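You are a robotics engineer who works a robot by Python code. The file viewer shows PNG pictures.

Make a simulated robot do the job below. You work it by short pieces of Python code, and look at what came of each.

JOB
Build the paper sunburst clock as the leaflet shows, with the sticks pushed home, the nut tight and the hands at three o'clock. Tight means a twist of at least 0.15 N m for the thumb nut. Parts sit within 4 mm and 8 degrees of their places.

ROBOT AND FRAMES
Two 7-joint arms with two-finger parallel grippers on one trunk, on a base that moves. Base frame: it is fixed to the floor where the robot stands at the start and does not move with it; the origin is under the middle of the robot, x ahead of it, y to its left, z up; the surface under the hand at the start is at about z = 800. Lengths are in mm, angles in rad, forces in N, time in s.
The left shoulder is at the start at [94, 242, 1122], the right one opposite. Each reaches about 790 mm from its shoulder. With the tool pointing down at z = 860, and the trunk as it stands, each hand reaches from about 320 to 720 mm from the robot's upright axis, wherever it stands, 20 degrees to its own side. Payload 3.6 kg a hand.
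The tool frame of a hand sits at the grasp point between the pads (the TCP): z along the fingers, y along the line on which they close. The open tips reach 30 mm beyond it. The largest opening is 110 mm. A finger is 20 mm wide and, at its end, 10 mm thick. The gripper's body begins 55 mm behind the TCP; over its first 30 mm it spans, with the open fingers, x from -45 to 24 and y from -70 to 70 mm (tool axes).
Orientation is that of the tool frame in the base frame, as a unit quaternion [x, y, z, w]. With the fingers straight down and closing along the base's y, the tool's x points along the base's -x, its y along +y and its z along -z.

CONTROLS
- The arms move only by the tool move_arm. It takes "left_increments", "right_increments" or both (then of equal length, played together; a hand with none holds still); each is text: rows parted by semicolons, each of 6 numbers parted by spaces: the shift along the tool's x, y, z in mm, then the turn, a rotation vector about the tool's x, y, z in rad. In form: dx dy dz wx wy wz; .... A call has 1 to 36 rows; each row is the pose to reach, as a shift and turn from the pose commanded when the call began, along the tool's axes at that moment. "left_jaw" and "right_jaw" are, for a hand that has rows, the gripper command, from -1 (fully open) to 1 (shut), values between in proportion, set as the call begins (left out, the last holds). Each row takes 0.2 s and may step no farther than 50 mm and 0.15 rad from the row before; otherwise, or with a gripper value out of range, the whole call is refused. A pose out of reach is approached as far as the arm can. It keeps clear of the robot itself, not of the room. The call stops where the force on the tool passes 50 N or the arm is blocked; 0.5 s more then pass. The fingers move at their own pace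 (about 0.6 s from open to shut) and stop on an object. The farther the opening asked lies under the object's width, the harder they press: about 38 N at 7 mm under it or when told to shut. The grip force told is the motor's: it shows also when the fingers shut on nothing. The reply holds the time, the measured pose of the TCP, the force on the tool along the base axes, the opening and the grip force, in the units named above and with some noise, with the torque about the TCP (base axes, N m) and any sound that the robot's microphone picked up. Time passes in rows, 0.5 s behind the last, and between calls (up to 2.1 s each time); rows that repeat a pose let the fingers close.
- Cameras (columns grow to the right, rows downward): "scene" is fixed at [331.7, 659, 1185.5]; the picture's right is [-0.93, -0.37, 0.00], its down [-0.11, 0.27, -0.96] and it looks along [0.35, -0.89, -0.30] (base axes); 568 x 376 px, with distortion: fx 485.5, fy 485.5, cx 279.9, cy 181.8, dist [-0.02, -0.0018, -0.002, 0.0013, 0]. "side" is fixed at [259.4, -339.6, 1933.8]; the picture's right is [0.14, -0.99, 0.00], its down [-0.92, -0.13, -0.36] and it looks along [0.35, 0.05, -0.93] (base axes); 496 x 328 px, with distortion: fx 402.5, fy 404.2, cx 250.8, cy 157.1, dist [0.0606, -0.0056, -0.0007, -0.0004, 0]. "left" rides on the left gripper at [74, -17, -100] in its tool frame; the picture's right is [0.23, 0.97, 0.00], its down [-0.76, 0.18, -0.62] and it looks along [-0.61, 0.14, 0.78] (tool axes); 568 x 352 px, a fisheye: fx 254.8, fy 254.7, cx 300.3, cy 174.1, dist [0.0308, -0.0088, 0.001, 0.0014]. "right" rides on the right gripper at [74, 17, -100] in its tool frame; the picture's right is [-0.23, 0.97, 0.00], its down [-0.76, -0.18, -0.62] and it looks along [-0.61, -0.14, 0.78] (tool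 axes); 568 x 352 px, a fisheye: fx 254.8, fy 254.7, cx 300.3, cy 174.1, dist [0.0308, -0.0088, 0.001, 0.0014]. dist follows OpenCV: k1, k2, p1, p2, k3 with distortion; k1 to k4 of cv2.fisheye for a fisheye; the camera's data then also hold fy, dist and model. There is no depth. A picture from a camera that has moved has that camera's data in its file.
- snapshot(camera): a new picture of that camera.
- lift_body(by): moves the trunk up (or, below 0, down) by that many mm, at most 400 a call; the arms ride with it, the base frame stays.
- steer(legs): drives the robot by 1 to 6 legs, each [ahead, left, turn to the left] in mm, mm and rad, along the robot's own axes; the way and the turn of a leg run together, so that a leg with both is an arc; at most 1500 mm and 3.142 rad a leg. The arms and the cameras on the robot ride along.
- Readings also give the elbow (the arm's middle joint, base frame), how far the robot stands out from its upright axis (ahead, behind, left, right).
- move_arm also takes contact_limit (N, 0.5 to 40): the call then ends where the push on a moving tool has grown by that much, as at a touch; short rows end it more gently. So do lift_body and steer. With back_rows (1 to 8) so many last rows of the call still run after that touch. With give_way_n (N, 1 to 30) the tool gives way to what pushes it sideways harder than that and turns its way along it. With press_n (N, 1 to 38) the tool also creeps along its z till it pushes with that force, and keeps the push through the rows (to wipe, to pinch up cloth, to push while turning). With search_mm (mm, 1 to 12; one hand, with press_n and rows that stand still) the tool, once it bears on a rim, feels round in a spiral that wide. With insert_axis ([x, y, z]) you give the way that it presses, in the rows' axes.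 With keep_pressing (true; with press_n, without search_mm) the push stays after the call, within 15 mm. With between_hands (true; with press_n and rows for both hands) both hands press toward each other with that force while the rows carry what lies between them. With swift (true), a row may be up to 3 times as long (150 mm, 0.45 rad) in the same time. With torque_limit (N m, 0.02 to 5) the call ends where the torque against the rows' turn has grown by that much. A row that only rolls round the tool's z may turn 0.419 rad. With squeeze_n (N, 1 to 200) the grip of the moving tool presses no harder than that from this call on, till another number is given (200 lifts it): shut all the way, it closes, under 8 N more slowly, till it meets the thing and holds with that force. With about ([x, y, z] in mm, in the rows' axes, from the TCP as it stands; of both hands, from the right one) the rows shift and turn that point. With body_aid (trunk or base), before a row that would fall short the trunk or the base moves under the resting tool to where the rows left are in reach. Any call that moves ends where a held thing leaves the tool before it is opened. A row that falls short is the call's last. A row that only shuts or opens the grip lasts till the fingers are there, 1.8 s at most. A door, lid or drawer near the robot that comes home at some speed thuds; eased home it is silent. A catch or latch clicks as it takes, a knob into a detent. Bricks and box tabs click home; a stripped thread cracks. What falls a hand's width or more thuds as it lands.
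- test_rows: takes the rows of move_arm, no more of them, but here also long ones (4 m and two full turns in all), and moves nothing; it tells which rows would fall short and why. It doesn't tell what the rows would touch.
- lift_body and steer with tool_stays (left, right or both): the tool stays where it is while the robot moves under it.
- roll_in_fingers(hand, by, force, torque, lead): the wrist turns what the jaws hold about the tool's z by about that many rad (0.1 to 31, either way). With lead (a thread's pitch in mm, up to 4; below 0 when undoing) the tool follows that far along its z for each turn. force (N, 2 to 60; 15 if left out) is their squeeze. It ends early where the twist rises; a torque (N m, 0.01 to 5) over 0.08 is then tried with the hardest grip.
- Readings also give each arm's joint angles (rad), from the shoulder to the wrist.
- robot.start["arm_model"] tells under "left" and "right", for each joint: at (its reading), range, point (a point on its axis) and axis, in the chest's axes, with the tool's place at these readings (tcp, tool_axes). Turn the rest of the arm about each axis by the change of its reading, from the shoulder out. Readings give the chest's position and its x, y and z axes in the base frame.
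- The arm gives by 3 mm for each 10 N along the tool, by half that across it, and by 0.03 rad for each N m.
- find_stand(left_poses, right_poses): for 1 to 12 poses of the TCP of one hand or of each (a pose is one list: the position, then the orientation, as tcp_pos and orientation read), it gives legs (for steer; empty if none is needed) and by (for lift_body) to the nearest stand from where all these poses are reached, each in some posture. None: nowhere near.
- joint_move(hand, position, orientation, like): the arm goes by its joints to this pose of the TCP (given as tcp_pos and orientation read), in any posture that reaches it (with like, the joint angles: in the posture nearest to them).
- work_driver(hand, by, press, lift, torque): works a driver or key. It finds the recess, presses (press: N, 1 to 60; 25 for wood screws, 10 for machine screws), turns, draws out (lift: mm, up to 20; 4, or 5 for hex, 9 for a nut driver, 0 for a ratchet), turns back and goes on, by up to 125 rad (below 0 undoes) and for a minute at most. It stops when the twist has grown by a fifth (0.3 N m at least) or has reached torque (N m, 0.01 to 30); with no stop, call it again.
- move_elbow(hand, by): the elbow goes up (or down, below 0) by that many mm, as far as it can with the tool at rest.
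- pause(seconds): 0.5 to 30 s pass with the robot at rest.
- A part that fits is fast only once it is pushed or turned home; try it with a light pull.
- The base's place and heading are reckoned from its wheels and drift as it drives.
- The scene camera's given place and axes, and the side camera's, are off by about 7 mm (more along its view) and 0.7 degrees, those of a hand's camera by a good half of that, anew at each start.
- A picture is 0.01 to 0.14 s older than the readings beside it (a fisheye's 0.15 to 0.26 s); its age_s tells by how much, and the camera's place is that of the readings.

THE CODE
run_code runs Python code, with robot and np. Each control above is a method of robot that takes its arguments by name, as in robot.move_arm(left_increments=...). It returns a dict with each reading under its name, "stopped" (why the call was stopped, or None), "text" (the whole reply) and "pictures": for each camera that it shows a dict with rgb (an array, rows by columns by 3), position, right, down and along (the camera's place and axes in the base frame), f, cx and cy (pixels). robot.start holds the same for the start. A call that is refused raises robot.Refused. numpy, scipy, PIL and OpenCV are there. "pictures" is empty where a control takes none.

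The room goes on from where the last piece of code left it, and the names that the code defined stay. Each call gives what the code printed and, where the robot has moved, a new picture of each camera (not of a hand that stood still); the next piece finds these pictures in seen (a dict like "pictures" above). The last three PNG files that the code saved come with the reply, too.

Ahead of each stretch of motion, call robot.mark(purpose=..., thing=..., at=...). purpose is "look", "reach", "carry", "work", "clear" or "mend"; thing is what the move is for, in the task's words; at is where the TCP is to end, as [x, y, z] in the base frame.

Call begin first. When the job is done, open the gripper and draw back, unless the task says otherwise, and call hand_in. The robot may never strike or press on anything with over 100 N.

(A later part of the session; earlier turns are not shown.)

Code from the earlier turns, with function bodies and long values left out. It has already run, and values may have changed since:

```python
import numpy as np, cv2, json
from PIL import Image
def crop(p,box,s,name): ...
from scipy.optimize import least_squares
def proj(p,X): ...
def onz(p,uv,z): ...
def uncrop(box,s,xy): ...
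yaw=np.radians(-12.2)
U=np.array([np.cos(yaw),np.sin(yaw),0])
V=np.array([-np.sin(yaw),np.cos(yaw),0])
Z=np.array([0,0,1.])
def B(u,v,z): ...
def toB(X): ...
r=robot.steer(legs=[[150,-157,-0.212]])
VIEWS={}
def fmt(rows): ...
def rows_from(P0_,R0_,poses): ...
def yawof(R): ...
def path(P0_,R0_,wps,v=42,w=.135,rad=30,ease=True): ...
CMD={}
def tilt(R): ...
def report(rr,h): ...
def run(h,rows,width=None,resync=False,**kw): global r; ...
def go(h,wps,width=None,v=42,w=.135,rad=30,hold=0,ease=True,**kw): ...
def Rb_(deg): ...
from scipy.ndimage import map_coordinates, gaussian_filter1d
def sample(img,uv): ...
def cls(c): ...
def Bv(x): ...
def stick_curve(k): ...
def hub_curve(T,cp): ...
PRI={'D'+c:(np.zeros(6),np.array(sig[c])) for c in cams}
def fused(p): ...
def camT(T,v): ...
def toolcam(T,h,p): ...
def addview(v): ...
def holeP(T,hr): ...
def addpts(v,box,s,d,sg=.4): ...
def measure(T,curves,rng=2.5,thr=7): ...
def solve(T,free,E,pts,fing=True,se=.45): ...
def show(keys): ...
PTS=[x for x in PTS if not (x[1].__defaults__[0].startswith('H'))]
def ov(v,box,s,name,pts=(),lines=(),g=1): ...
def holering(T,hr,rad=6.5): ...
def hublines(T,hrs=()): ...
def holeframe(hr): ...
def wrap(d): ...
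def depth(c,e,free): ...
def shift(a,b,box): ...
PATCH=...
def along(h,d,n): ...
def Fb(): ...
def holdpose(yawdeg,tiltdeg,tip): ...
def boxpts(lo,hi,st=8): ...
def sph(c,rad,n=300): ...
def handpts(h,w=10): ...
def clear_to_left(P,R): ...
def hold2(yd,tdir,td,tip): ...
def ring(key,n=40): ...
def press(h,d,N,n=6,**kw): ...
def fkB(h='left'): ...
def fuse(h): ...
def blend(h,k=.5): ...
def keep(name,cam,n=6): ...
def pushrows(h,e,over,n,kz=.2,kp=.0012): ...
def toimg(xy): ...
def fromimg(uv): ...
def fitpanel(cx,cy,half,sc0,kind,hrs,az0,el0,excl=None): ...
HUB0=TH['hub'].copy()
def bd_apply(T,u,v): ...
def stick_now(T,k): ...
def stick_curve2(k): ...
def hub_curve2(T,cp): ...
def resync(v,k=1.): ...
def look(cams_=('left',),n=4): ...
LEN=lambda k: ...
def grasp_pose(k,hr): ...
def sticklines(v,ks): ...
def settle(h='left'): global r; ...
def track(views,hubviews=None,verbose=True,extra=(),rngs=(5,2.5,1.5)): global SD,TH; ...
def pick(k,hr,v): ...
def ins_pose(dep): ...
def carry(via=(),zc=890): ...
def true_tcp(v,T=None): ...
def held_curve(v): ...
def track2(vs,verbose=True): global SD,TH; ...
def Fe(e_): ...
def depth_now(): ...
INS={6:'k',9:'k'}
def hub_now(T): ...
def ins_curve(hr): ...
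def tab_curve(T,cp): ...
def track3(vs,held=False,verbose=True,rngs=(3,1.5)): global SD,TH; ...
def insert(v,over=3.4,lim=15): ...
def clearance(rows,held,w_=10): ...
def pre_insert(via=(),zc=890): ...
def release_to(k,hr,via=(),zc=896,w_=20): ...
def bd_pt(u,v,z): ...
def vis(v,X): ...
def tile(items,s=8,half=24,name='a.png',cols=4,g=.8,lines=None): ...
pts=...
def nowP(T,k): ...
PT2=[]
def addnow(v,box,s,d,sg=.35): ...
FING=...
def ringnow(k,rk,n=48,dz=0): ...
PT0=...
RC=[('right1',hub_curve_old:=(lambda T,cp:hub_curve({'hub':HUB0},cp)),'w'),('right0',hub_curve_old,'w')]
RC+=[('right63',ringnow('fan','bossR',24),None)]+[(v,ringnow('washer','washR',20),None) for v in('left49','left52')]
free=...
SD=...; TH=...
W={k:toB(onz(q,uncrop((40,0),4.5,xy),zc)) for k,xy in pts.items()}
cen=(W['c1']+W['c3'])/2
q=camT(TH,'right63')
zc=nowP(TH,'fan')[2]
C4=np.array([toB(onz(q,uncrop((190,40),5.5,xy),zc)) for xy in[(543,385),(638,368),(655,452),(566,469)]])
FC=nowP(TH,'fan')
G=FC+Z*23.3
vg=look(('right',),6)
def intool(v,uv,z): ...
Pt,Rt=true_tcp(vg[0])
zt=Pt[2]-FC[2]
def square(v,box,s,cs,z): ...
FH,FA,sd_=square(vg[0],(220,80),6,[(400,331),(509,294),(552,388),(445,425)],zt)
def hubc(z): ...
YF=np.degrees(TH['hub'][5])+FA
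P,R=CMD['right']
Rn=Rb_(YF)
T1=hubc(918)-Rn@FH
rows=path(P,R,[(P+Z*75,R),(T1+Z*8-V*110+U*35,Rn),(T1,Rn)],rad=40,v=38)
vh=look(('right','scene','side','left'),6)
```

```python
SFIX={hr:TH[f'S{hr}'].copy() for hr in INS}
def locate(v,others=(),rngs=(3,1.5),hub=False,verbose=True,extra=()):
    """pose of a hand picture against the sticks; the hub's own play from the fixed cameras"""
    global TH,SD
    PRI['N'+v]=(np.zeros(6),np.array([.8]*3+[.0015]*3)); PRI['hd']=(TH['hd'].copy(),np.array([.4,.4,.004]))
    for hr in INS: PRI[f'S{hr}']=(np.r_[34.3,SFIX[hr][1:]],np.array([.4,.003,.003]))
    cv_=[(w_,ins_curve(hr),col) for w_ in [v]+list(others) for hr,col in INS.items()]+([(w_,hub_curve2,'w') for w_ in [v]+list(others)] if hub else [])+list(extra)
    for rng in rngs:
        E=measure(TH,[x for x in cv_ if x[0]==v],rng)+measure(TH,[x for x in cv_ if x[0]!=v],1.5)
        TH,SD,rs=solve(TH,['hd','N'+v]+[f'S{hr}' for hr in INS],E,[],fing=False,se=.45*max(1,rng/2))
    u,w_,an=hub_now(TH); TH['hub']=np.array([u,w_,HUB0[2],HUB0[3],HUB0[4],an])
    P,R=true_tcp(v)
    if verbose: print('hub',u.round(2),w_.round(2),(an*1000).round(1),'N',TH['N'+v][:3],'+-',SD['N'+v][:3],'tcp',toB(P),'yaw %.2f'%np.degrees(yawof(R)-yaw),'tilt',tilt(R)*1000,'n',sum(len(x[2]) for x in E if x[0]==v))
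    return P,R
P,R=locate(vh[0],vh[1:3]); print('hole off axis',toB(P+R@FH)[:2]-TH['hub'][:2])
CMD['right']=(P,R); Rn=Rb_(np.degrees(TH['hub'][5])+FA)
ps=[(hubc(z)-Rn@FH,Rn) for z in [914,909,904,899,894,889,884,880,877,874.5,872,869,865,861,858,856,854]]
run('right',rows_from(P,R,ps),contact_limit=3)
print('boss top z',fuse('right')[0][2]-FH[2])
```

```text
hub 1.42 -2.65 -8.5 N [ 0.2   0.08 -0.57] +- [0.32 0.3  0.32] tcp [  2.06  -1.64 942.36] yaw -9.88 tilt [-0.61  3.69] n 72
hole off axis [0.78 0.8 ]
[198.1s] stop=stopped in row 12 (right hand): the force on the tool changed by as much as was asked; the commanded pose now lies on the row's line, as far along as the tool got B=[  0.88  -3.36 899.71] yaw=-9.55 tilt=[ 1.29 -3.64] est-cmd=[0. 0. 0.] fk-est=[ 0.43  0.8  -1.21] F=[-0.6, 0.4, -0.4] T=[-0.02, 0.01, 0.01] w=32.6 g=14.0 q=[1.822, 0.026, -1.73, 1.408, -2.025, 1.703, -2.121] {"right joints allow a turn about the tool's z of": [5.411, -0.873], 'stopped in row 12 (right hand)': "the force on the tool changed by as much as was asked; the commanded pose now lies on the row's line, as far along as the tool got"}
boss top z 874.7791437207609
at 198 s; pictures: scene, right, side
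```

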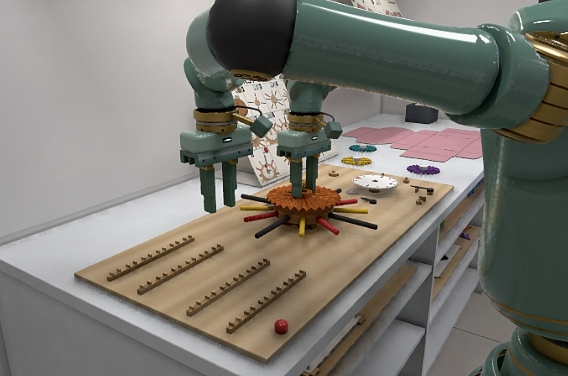

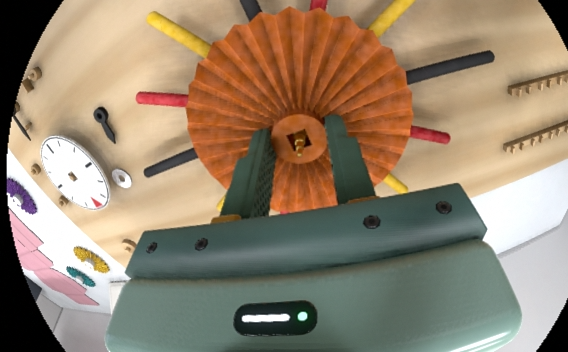

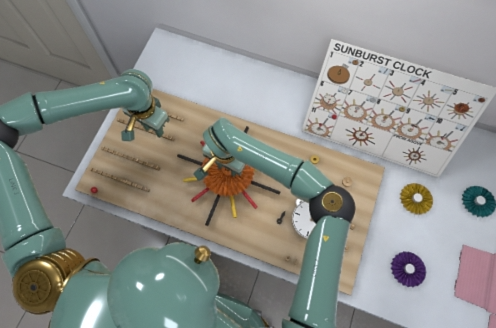

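```python
settle('right')
vh=look(('right','scene','side','left'),8)
P,R=locate(vh[0],vh[1:]); print('hole off axis',toB(P+R@FH)[:2]-TH['hub'][:2],(P+R@FH)[2])
an=TH['hub'][5]; e0=np.cos(an)*U+np.sin(an)*V; n0=np.cross(Z,e0)
sq=lambda z,h_:np.array([hubc(z)+h_*(a_*e0+b_*n0) for a_,b_ in[(1,1),(1,-1),(-1,-1),(-1,1),(1,1)]])
a1=ov(vh[0],(275,115,325,165),13,None,lines=[np.array([hubc(861),hubc(890.5)]),sq(861,5.5)],g=.6); a2=ov(vh[0],(275,115,325,165),13,None,g=.6)
Image.fromarray(np.hstack([a1,a2])).save('a.png')
b1=ov('right62',(485,5,545,50),12,None,lines=[np.array([hubc(845),hubc(890.5)]),sq(861,5.5),sq(845.5,5.5)],g=.7)
b2=ov('left62',(38,75,98,120),12,None,lines=[np.array([hubc(845),hubc(890.5)]),sq(861,5.5),sq(845.5,5.5)],g=.7)
b3=ov('right62',(485,5,545,50),12,None,g=.7); b4=ov('left62',(38,75,98,120),12,None,g=.7)
Image.fromarray(np.vstack([np.hstack([b1,b2]),np.hstack([b3,b4])])).save('b.png')
```

```text
[198.6s] stop=None B=[  0.94  -3.3  899.83] yaw=-9.54 tilt=[ 1.23 -3.82] est-cmd=[0.07 0.05 0.11] fk-est=[ 0.36  0.75 -1.32] F=[-0.8, 0.8, 1.0] T=[0.02, 0.0, 0.0] w=32.6 g=14.0 q=[1.822, 0.026, -1.73, 1.408, -2.025, 1.703, -2.122] {'left_mean force': [0.27, 0.45, 0.03], 'right_mean force': [-0.76, 0.2, 0.4]}
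hub 1.33 -2.36 -9.3 N [ 0.65  0.13 -0.52] +- [0.24 0.24 0.23] tcp [  1.18  -2.19 899.93] yaw -9.44 tilt [ 1.54 -4.73] n 106
hole off axis [0.18 0.06] 875.3975381395778
at 199 s; pictures: scene, side, a.png, b.png
```

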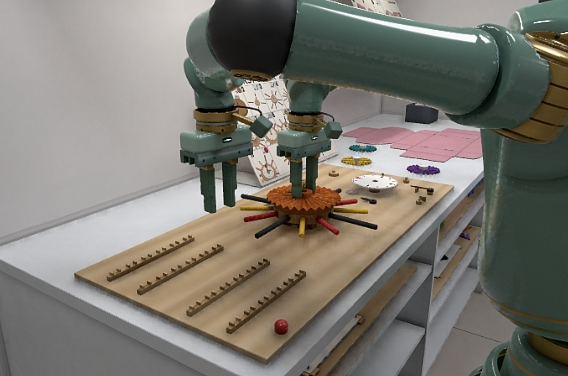

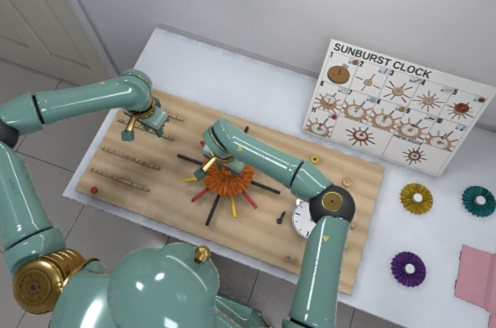

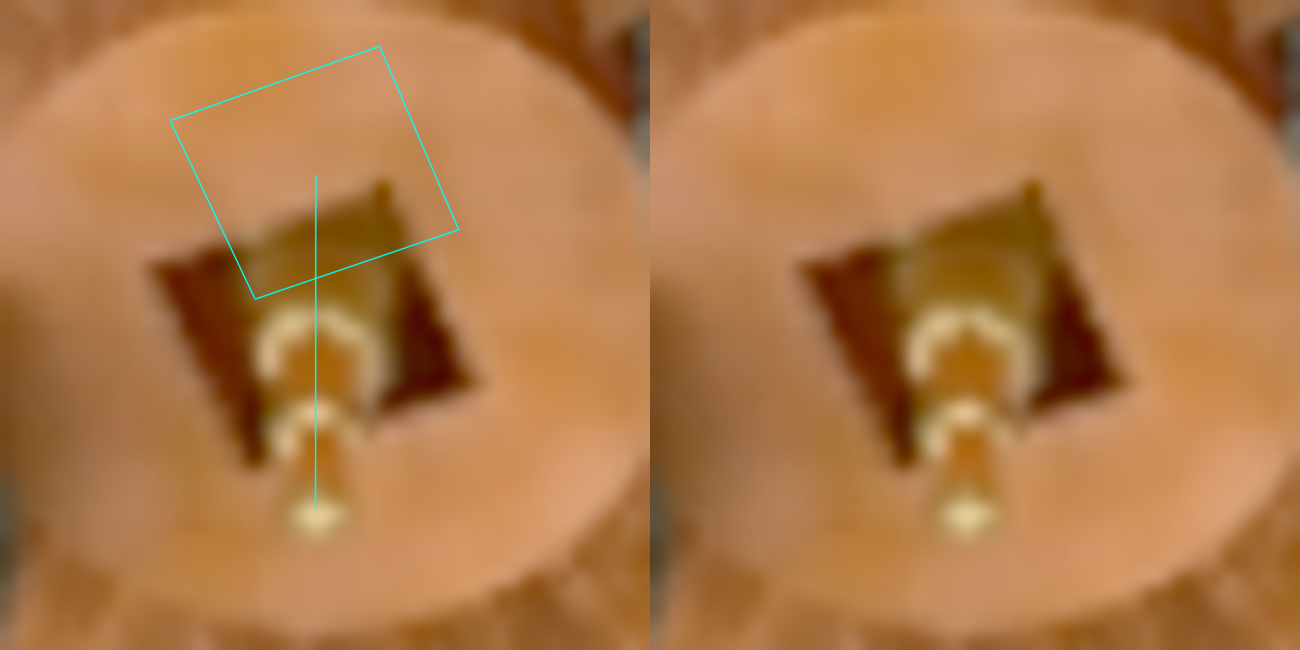

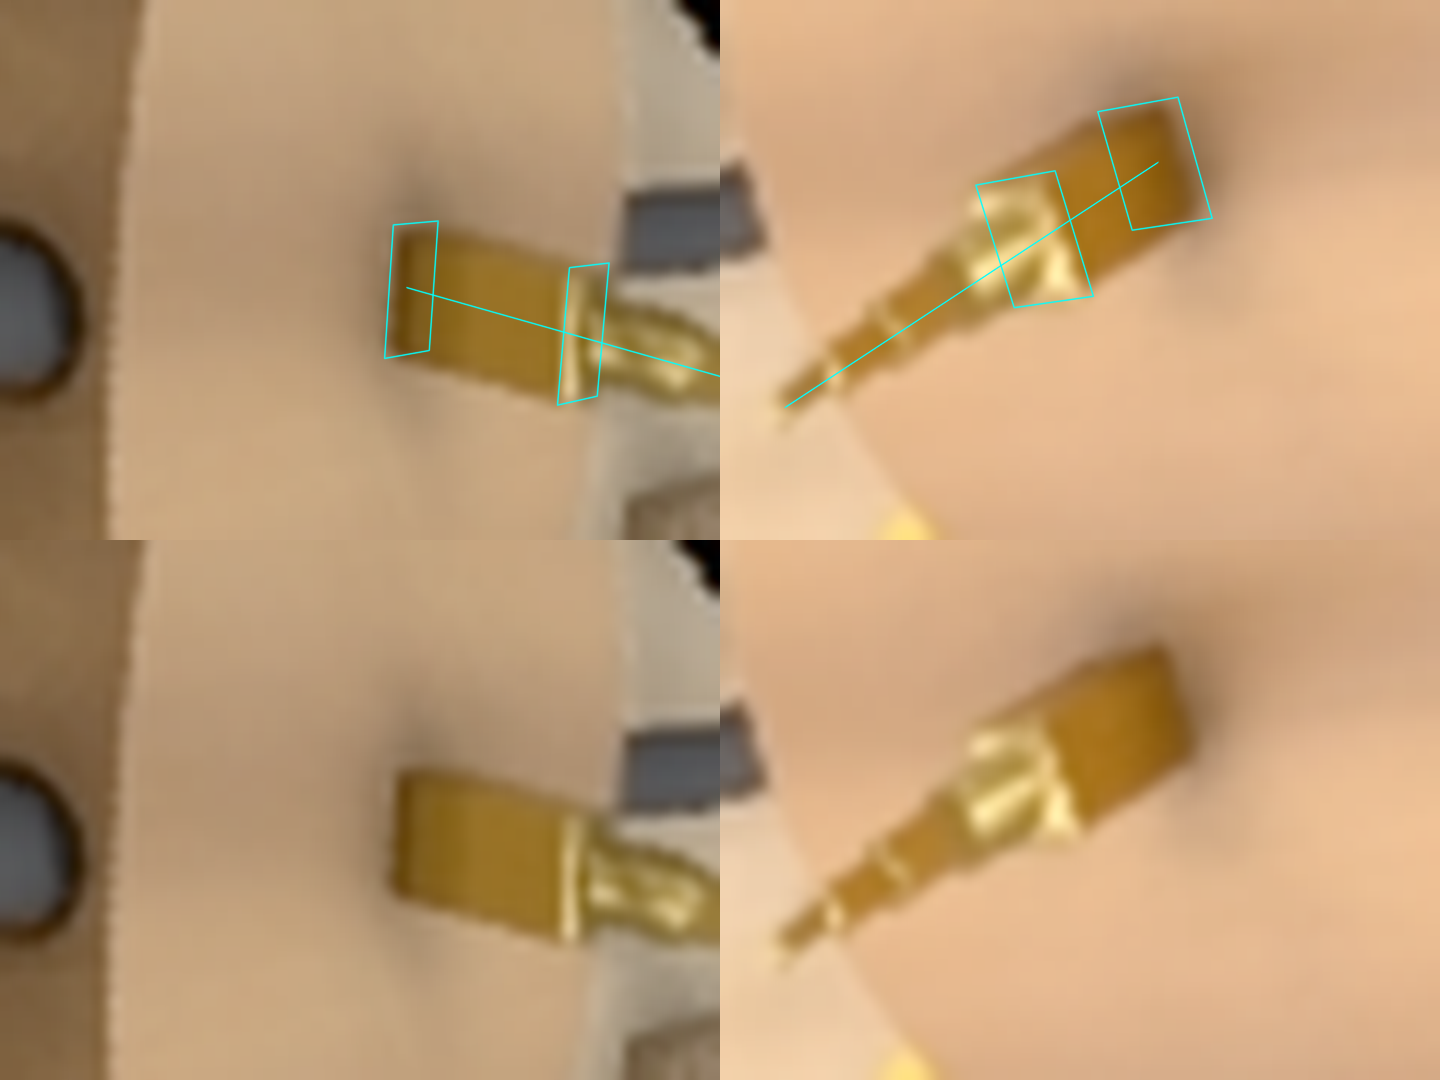

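```python
robot.mark(purpose='work',thing='paper fan',at=list(hubc(884)))
run('right',[np.zeros(6)]*3,width=0,squeeze_n=24,press_n=7,search_mm=2,resync=True)
print(r['text'][:400]); print('boss top z',fuse('right')[0][2]-FH[2])
```

```text
[216.7s] stop=None B=[ -0.34  -3.6  884.67] yaw=-11.09 tilt=[ 3.21 -7.44] est-cmd=[0. 0. 0.] fk-est=[-0.27  0.57 -1.52] F=[3.3, 9.2, 5.8] T=[0.38, -0.1, -0.02] w=32.8 g=21.9 q=[1.808, 0.028, -1.763, 1.417, -2.014, 1.649, -2.063] {'left_mean force': [-0.03, 0.04, 0.03], 'right_mean force': [0.21, 1.2, 5.98], "right joints allow a turn about the tool's z of": [5.411, -0.873], 'the right tool went since the first touch': [-1.3, -0.2, -1.0]}
time_s: 216.7
left_tcp_pos: [695.3, -8.9, 932.0]
left_orientation: [0.197, 0.98, -0.002, -0.003]
left_force: [0.7, -0.4, 0.3]
left_mean force: [-0.03, 0.04, 0.03]
left_wrist_torque: [0.0, 0.0, -0.05]
left_grip_width: 29.5
left_grasp_force: 0.0
left_joint angles: [2.128, 0.883, -2.037, 1.768, 2.234, -1.604, 1.108]
left_elbow: [524.6, 217.8, 1181.7]
right_tcp_pos: [620.1, -226.7, 884.1]
right_orient
boss top z 859.6323724147144
at 217 s; pictures: scene, right, side
```

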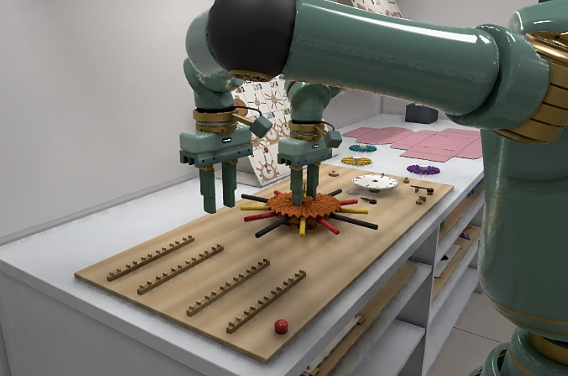

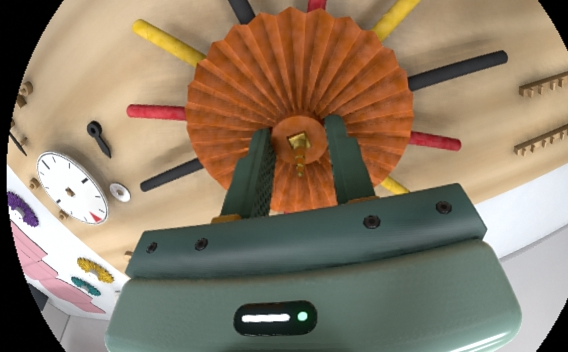

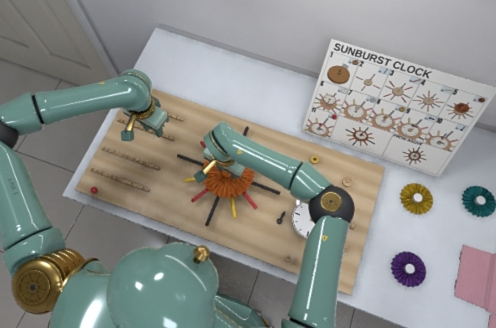

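```python
Pm,Rm=fuse('right'); CMD['right']=(Pm-V*3.3-Z*1.8,Rm)
P,R=CMD['right']; rel=Pm+Z*.5
robot.mark(purpose='clear',thing='paper fan',at=list(rel+Z*48))
rows=rows_from(P,R,[(rel,R),(rel+Z*4,R),(rel+Z*20,R),(rel+Z*40,R),(rel+Z*50,R)])
run('right',rows,width=47)
blend('right',1.)
DC=nowP(TH,'dial'); Rd=Rb_(-15); xd=Rd[:,0]
hov=DC-xd*36+Z*52
robot.mark(purpose='reach',thing='dial',at=list(DC-xd*17+Z*25))
rows=path(*CMD['right'],[(hov+Z*42,Rd),(hov,Rd)],rad=40)
print(robot.test_rows(right_increments=fmt(rows))['text'][:200])
run('right',rows,width=110); settle('right')
vd=look(('right','scene','side','left'),8)
crop(VIEWS[vd[0]],(170,0,430,200),5,'a.png')
crop(VIEWS[vd[3]],(0,10,200,210),5,'b.png')
```

```text
[218.0s] stop=None B=[ -0.93  -2.95 934.51] yaw=-10.68 tilt=[-10.47  -6.01] est-cmd=[-0.35  0.57 -0.16] fk-est=[0.02 0.62 1.12] F=[-0.3, 0.2, -0.2] T=[-0.04, -0.02, 0.03] w=46.5 g=0.1 q=[1.916, 0.026, -1.733, 1.426, -1.955, 1.733, -2.108] {"right joints allow a turn about the tool's z of": [5.411, -0.873]}
every row is in reach
[220.3s] stop=None B=[  -7.43 -279.69  886.06] yaw=-14.88 tilt=[-2.47  0.39] est-cmd=[-1.23 -1.1  -0.98] fk-est=[1.05 0.33 0.76] F=[-0.3, 0.2, -0.1] T=[0.0, 0.01, 0.03] w=109.7 g=0.0 q=[1.895, 0.836, -1.871, 1.915, -2.049, 1.606, -2.292] {"right joints allow a turn about the tool's z of": [5.76, -0.698]}
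[220.8s] stop=None B=[  -7.37 -279.63  886.28] yaw=-14.94 tilt=[-2.46  0.19] est-cmd=[-1.17 -1.06 -0.77] fk-est=[0.87 0.57 0.46] F=[-0.5, -0.2, 0.6] T=[0.0, -0.01, 0.02] w=109.7 g=0.0 q=[1.895, 0.836, -1.871, 1.916, -2.049, 1.606, -2.29] {'left_mean force': [-0.02, -0.18, -0.38], 'right_mean force': [-0.23, -0.16, -0.04]}
at 221 s; pictures: scene, right, side, a.png, b.png
```

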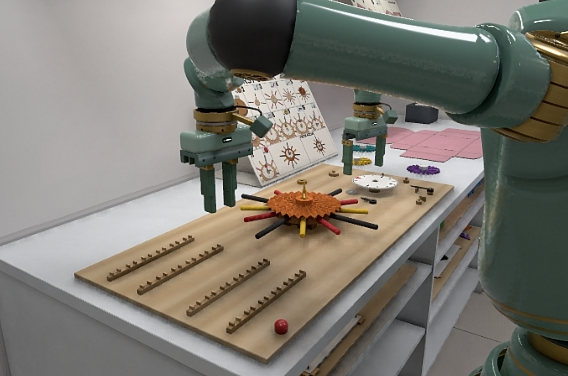

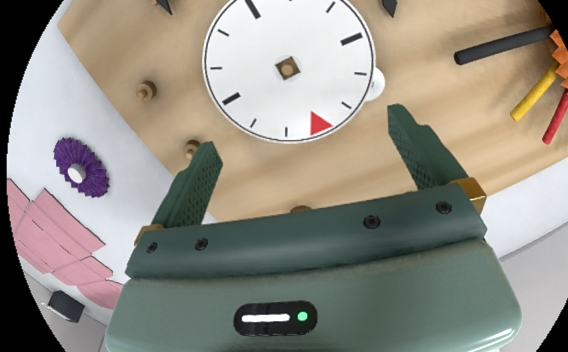

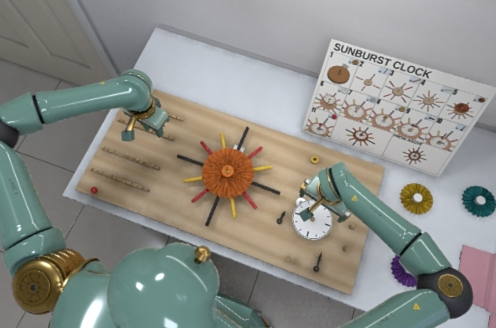

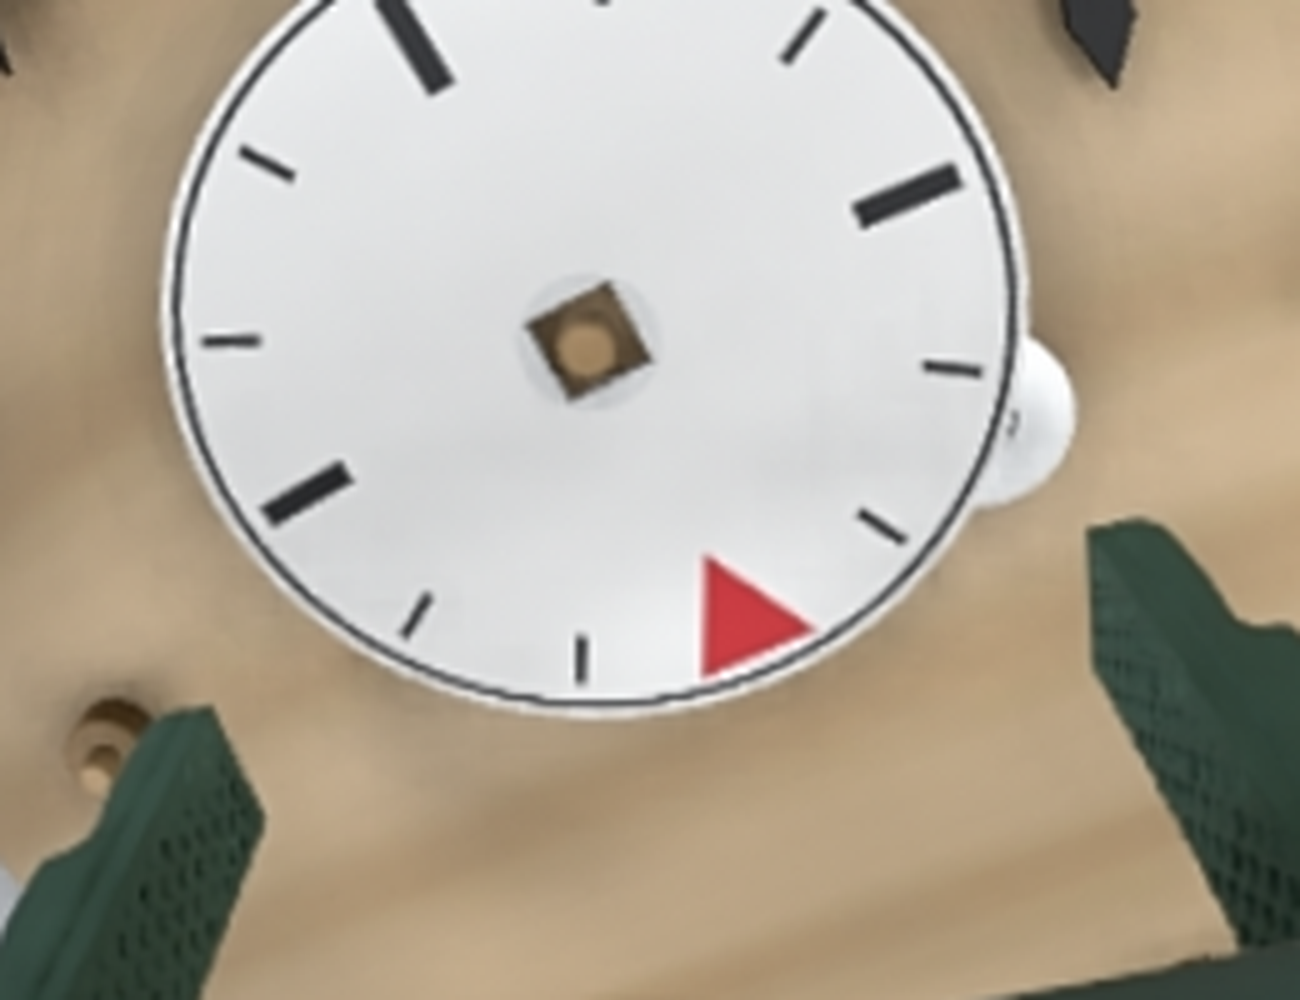

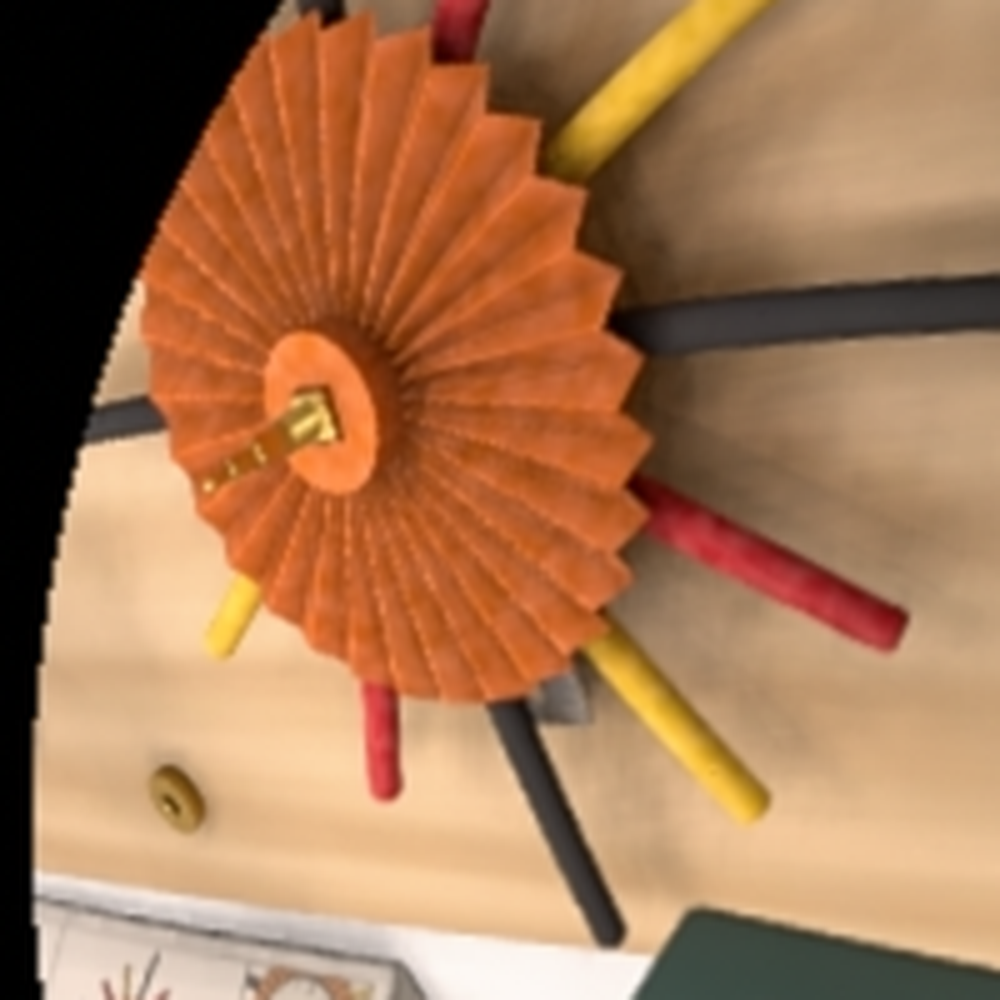

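```python
for k in ['rackB','cap','minh']: print(k,shift(VIEWS['scene63'],VIEWS[vd[1]],PATCH[k]))
def fit_dial(v,c0,free_tilt=False,Rr=52.9):
    p=VIEWS[v]; tc=toolcam(TH,p['cam'],p); Pw,Rw=true_tcp(v); img=p['rgb']
    t=np.linspace(0,2*np.pi,120,endpoint=False)[:,None]; n0=Rw.T@Z
    def pts(x,rad=Rr):
        n=n0+np.r_[x[3:5],0]; n/=np.linalg.norm(n); a_=np.cross([0,1,0],n); a_/=np.linalg.norm(a_); b_=np.cross(n,a_)
        return x[:3]+rad*(np.cos(t)*a_+np.sin(t)*b_)
    x=np.r_[c0,0,0]
    for rng in(8,3,2):
        uv=proj(tc,pts(x)); nn=proj(tc,pts(x,Rr+.3))-uv; tg=np.roll(uv,-1,0)-np.roll(uv,1,0); m=np.c_[-tg[:,1],tg[:,0]]; nn=m*np.sign((m*nn).sum(1))[:,None]; nn/=np.linalg.norm(nn,axis=1)[:,None]
        ts=np.arange(-rng-3,rng+3.01,.2); pr=sample(img,uv[:,None]+ts[None,:,None]*nn[:,None]).mean(2); pr=gaussian_filter1d(pr,2,axis=1)
        rid=np.minimum(np.roll(pr,11,1),np.roll(pr,-11,1))-pr; rid[:,:12]=0; rid[:,-12:]=0
        i=rid.argmax(1); k=np.arange(len(i)); i=np.array([j-4+pr[a,j-4:j+5].argmin() if j>4 else j for a,j in zip(k,i)])
        ok=(rid.max(1)>35)&(uv[:,1]>4)&(cls(sample(img,uv-4*nn))!='g'); e_=uv+ts[i][:,None]*nn
        s=least_squares(lambda x:np.r_[((proj(tc,pts(x))-e_)*nn).sum(1)[ok]/.25,x[3:5]/(.1 if free_tilt else .002)],x,loss='soft_l1'); x=s.x
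    # yaw from the marks
    n=n0+np.r_[x[3:5],0]; n/=np.linalg.norm(n); a_=np.array([1.,0,0])-n*n[0]; a_/=np.linalg.norm(a_); b_=np.cross(-n,a_)
    ph=np.radians(np.arange(0,360,.25)); acc=0
    for rad in(44,45.5,47,48.5):
        uv=proj(tc,x[:3]+rad*(np.cos(ph)[:,None]*a_+np.sin(ph)[:,None]*b_)); c_=sample(img,uv); acc=acc+np.clip(170-c_[:,1],0,None)*((uv[:,1]>2)&(cls(c_)!='g')); red=(c_[:,0]-c_[:,1]>60)
    a0=np.angle(np.exp(1j*ph[red]).sum()); da=np.angle((acc*np.exp(12j*(ph-a0)))[np.abs(np.angle(np.exp(1j*(ph-a0))))>.3].sum())/12
    print('dial in tool',x[:3],'tilt vs level',x[3:5]*1000,'n',ok.sum(),'rms',np.std(s.fun[:-2])*.25,'12 at %.2f (marks %+.2f)'%(np.degrees(a0+da),np.degrees(da)))
    return x[:3],n,a0+da
Pw,Rw=true_tcp(vd[0]); print(Rw.T@(DC-Pw))
dc,dn,da=fit_dial(vd[0],Rw.T@(DC-Pw)); DCw=Pw+Rw@dc; print(toB(DCw),np.degrees(yawof(Rw)-yaw)+180-np.degrees(da))
```

```text
rackB [ 0.02 -0.01]
cap [ 0.03 -0.02]
minh [ 0.05 -0.01]
[35.67  1.31 51.34]
dial in tool [37.02  0.83 50.74] tilt vs level [-0.24  1.3 ] n 94 rms 0.09207117439189548 12 at 165.56 (marks -0.07)
[ -42.67 -269.14  835.65] -0.5170812991322009
at 221 s; pictures: none, as the robot has not moved
```

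```python
CMD['right']=(Pw,Rw); Rd=Rb_(-15); xd=Rd[:,0]
G=DCw-xd*17+Z*24.5
go('right',[(G-xd*11,Rd),(G,Rd)],v=5,rad=6,ease=False,contact_limit=3)
settle('right'); v1=look(('right',),6)[0]
dc,dn,da=fit_dial(v1,np.array([17,0,24.5]))
crop(VIEWS[v1],(150,0,450,230),4,'a.png')
```

```text
[222.8s] stop=None B=[ -25.28 -273.08  860.33] yaw=-14.97 tilt=[-2.58 -1.86] est-cmd=[1.04 0.24 0.18] fk-est=[ 0.21 -0.51  1.57] F=[0.0, -0.6, 1.1] T=[-0.01, 0.0, 0.01] w=109.7 g=0.0 q=[1.84, 0.845, -1.885, 1.977, -2.103, 1.56, -2.203] {"right joints allow a turn about the tool's z of": [5.76, -0.873]}
[223.3s] stop=None B=[ -25.2  -272.99  860.34] yaw=-14.97 tilt=[-2.12 -0.3 ] est-cmd=[1.14 0.32 0.18] fk-est=[0.01 0.36 1.43] F=[0.2, 0.6, -0.4] T=[0.0, 0.02, -0.02] w=109.7 g=0.0 q=[1.84, 0.843, -1.885, 1.977, -2.101, 1.56, -2.204] {'left_mean force': [-0.29, 0.06, 0.32], 'right_mean force': [0.09, 0.15, -0.25]}
dial in tool [17.59  0.22 25.31] tilt vs level [-0.57  1.79] n 120 rms 0.09721636672831975 12 at 165.60 (marks -0.03)
at 223 s; pictures: scene, right, side, a.png
```

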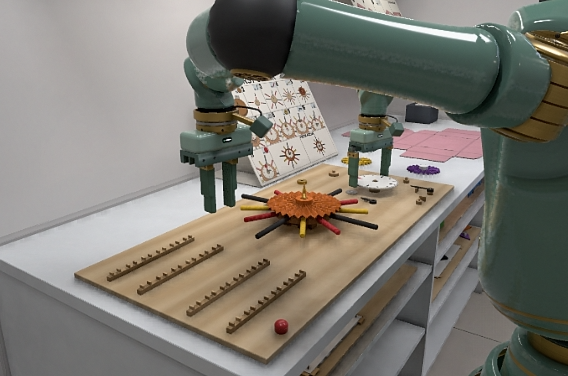

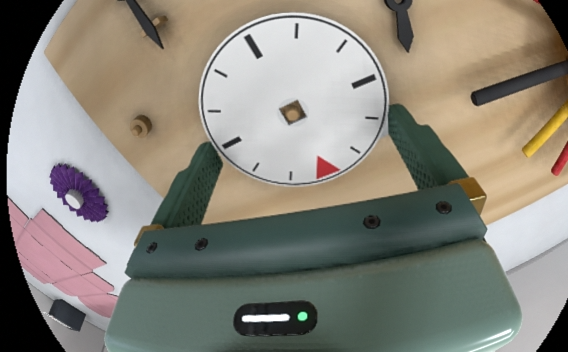

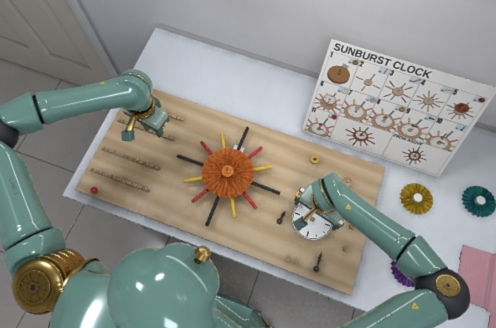

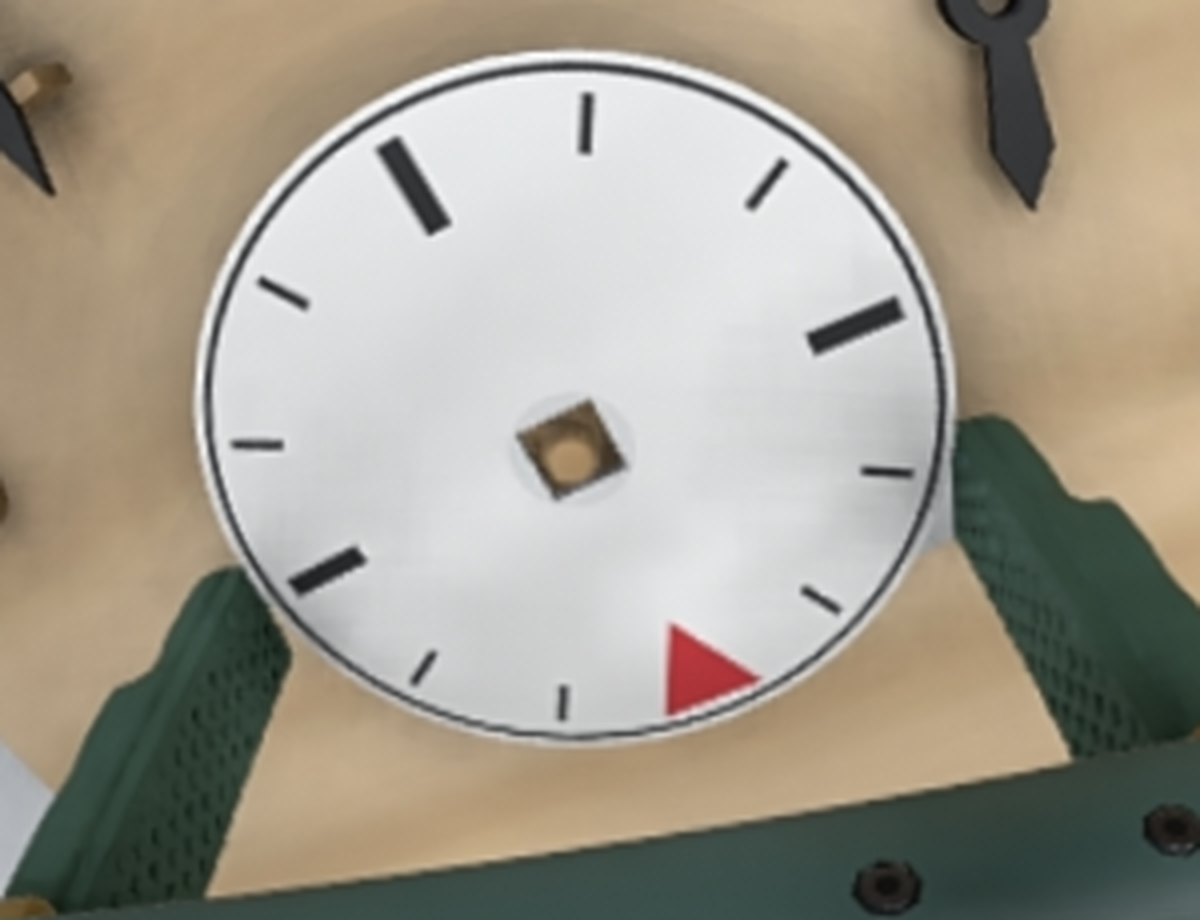

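```python
CMD['right']=true_tcp(v1)
run('right',[np.zeros(6)],width=0,squeeze_n=10)
robot.mark(purpose='carry',thing='dial',at=list(hubc(861.6+25)-xd*17.6))
P,R=CMD['right']
go('right',[(P+Z*14,R)],v=10); settle('right'); v2=look(('right',),6)[0]
dc,dn,da=fit_dial(v2,dc,True)
```

```text
[223.8s] stop=None B=[ -25.79 -273.74  860.67] yaw=-14.89 tilt=[-1.41  0.2 ] est-cmd=[-0.74 -0.73 -0.14] fk-est=[0.73 0.13 1.09] F=[1.2, 0.0, 0.8] T=[0.0, 0.0, -0.03] w=106.9 g=6.2 q=[1.84, 0.845, -1.885, 1.976, -2.1, 1.56, -2.208] {'left_mean force': [-0.1, 0.19, -0.03], 'right_mean force': [-0.28, 0.2, 0.35], "right joints allow a turn about the tool's z of": [5.76, -0.873]}
[225.0s] stop=None B=[ -24.69 -273.91  874.44] yaw=-14.94 tilt=[-2.03  0.38] est-cmd=[ 0.31 -1.12 -0.37] fk-est=[-0.19  0.63  0.84] F=[-0.4, -0.3, -0.7] T=[0.02, 0.0, -0.02] w=106.8 g=6.5 q=[1.869, 0.85, -1.876, 1.986, -2.084, 1.588, -2.218] {"right joints allow a turn about the tool's z of": [5.76, -0.873]}
[225.5s] stop=None B=[ -24.61 -274.    874.45] yaw=-14.94 tilt=[-2.06  0.33] est-cmd=[ 0.36 -1.23 -0.37] fk-est=[-0.24  0.74  0.84] F=[0.5, -0.2, -1.1] T=[0.0, 0.04, -0.02] w=106.8 g=6.4 q=[1.869, 0.85, -1.876, 1.986, -2.084, 1.588, -2.218] {'left_mean force': [0.28, -0.01, 0.49], 'right_mean force': [0.16, 0.07, -0.05]}
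dial in tool [17.98 -0.27 24.94] tilt vs level [-1.7  5.9] n 119 rms 0.09158126622127118 12 at 165.70 (marks -0.18)
at 226 s; pictures: scene, right, side
```

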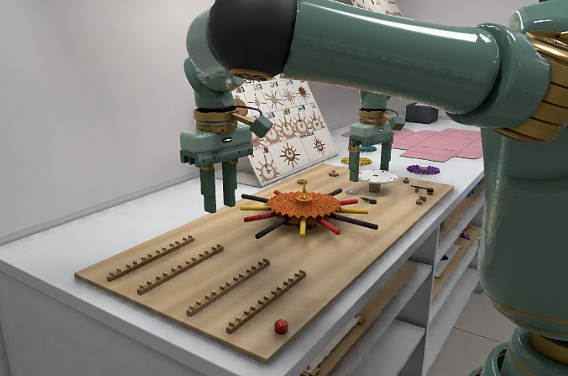

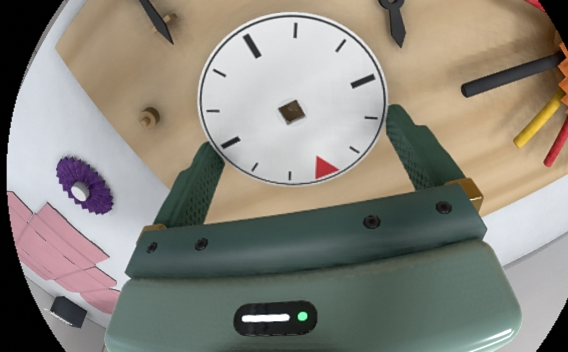

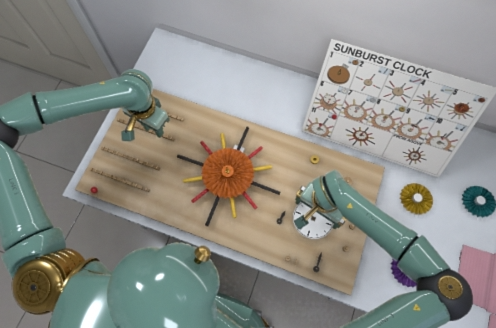

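```python
resync(v2,.7)
def dial_pose(z):
    yw=np.degrees(TH['hub'][5])-180+np.degrees(da); R=Rb_(yw); return hubc(z)-R@dc,R
P,R=CMD['right']; T1,Rn=dial_pose(903); print(np.degrees(yawof(Rn)-yaw))
rows=path(P,R,[(P+Z*50,R),(T1+Z*14-V*60,Rn),(T1+Z*12,Rn),(T1,Rn)],rad=35,v=28)
print(robot.test_rows(right_increments=fmt(rows))['text'][:200],len(rows))
run('right',rows); settle('right')
vh=look(('right','scene','side','left'),8)
P,R=locate(vh[0],vh[1:]); dc,dn,da=fit_dial(vh[0],dc,True); print('hole off axis',toB(P+R@dc)[:2]-TH['hub'][:2],(P+R@dc)[2])
ov(vh[0],(255,75,330,150),10,'a.png',lines=[np.array([hubc(861),hubc(891)])],g=.8)
ov(vh[1],(255,150,355,225),10,'b.png',lines=[np.array([hubc(861),hubc(930)])])
```

```text
-14.834770627300482
every row is in reach 13
[228.8s] stop=None B=[ 19.86  -6.56 926.99] yaw=-14.89 tilt=[-2.49 -0.04] est-cmd=[ 1.08 -0.09 -0.95] fk-est=[-0.3  -0.4   1.08] F=[-0.2, 0.1, 0.0] T=[0.03, 0.04, -0.02] w=106.8 g=5.6 q=[1.895, 0.016, -1.749, 1.333, -1.941, 1.719, -2.112] {"right joints allow a turn about the tool's z of": [5.411, -0.873]}
[229.3s] stop=None B=[ 19.87  -6.66 927.08] yaw=-14.89 tilt=[-2.44  0.03] est-cmd=[ 1.08 -0.18 -0.85] fk-est=[-0.1  -0.65  1.02] F=[0.0, 0.5, 0.5] T=[-0.01, 0.0, -0.02] w=106.8 g=6.8 q=[1.895, 0.017, -1.749, 1.333, -1.941, 1.719, -2.112] {'left_mean force': [0.12, 0.13, 0.34], 'right_mean force': [-0.01, -0.21, 0.21]}
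hub 0.2 -2.64 -7.6 N [-0.14  0.16 -0.34] +- [0.32 0.28 0.26] tcp [ 19.81  -6.83 927.78] yaw -14.74 tilt [-3.2   1.15] n 104
dial in tool [17.97 -0.27 24.93] tilt vs level [-1.42  7.55] n 118 rms 0.09007596328862488 12 at 165.71 (marks -0.17)
hole off axis [2.15 0.04] 902.8502992712376
at 229 s; pictures: scene, right, side, a.png, b.png
```

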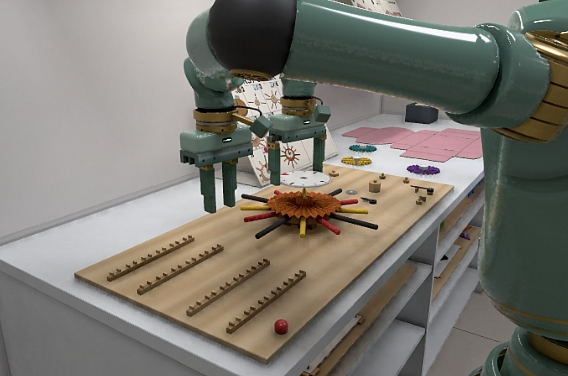

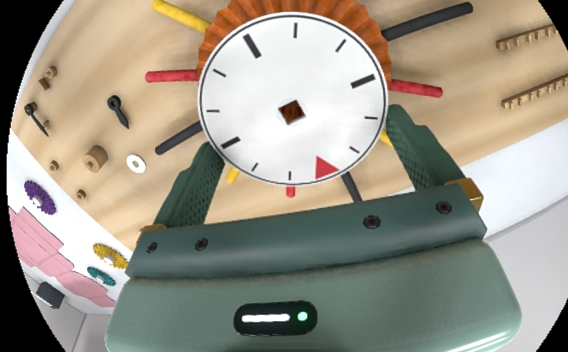

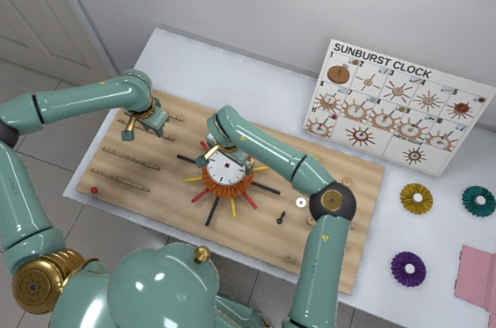

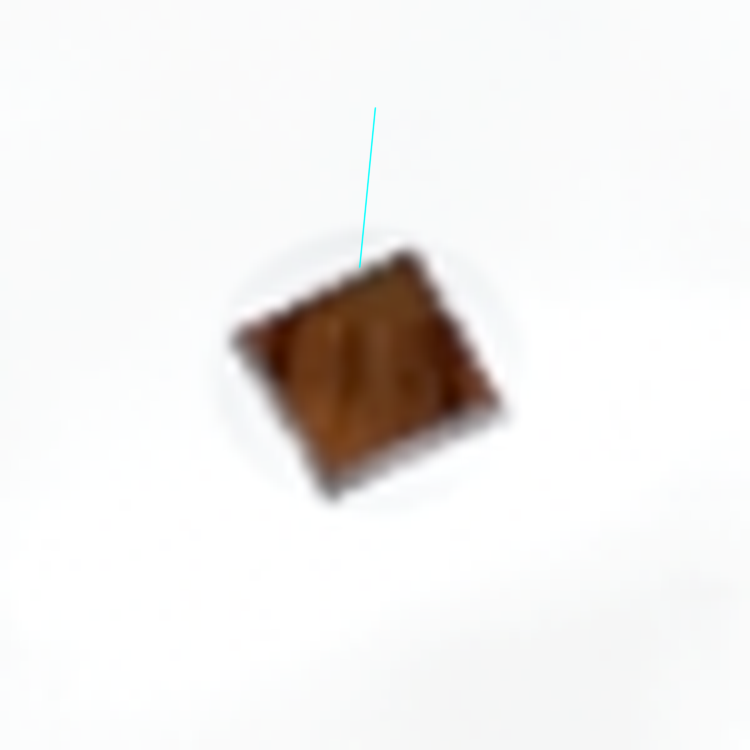

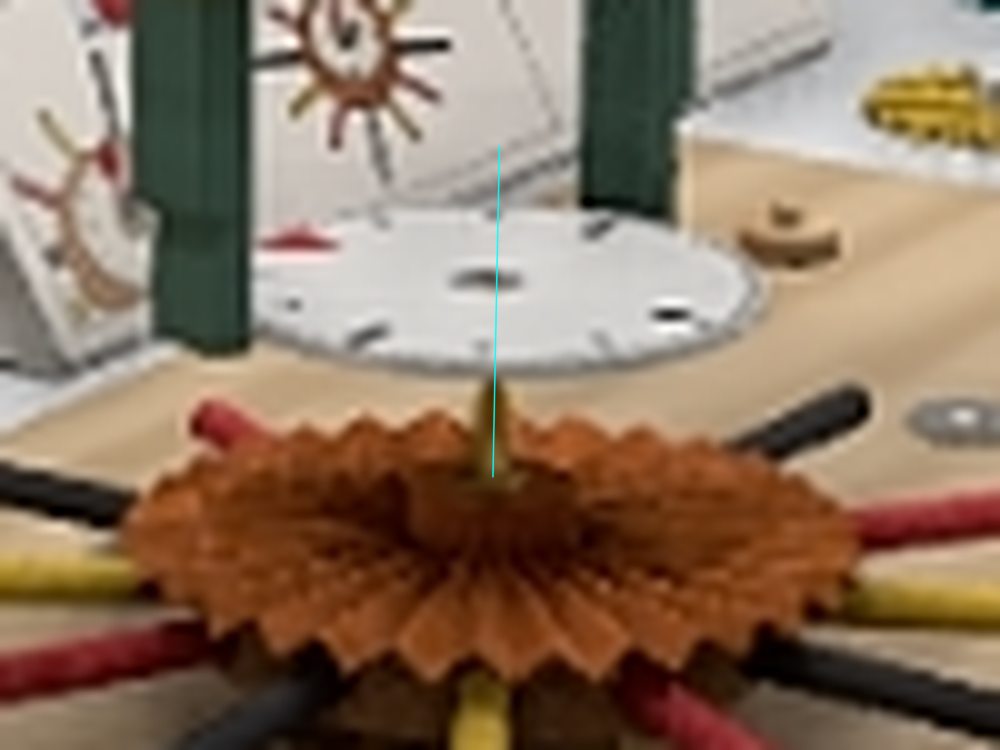

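```python
CMD['right']=(P,R)
ps=[dial_pose(z) for z in [899.5,895,890,885,880,875,871,868]]
run('right',rows_from(P,R,ps),contact_limit=2.5); settle('right')
vh=look(('right','scene','side','left'),8)
P,R=locate(vh[0],vh[1:]); dc,dn,da=fit_dial(vh[0],dc,True); print('hole off axis',toB(P+R@dc)[:2]-TH['hub'][:2],(P+R@dc)[2])
sq=lambda z,h_:np.array([hubc(z)+h_*(a_*e0+b_*n0) for a_,b_ in[(1,1),(1,-1),(-1,-1),(-1,1),(1,1)]])
a1=ov(vh[0],(265,88,320,143),12,None,lines=[np.array([hubc(861),hubc(891)]),sq(861.5,5)],g=.7); a2=ov(vh[0],(265,88,320,143),12,None,g=.7)
Image.fromarray(np.hstack([a1,a2])).save('a.png')
```

```text
[231.3s] stop=None B=[ 16.52  -7.87 893.36] yaw=-14.92 tilt=[-2.45  0.5 ] est-cmd=[-1.3  -0.66  0.43] fk-est=[-0.06  1.52  0.38] F=[-0.9, -0.2, -0.6] T=[0.0, 0.01, 0.0] w=106.8 g=5.9 q=[1.833, 0.012, -1.777, 1.339, -1.97, 1.66, -2.072] {"right joints allow a turn about the tool's z of": [5.411, -0.873]}
[231.8s] stop=None B=[ 16.43  -7.72 893.44] yaw=-14.86 tilt=[-2.34  0.63] est-cmd=[-1.35 -0.49  0.52] fk-est=[0.   1.43 0.29] F=[0.0, 0.1, -0.3] T=[-0.01, -0.01, 0.02] w=106.8 g=6.1 q=[1.833, 0.012, -1.777, 1.339, -1.97, 1.66, -2.072] {'left_mean force': [-0.35, 0.03, -0.28], 'right_mean force': [-0.4, 0.18, -0.23]}
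hub 0.14 -2.64 -7.9 N [ 0.54 -0.3   0.07] +- [0.26 0.23 0.23] tcp [ 16.42  -6.56 893.26] yaw -14.75 tilt [-2.16  1.36] n 120
dial in tool [17.97 -0.26 24.95] tilt vs level [-1.42  6.91] n 117 rms 0.088225449495225 12 at 165.71 (marks -0.04)
hole off axis [-1.18  0.35] 868.3123593630996
at 232 s; pictures: scene, right, side, a.png
```

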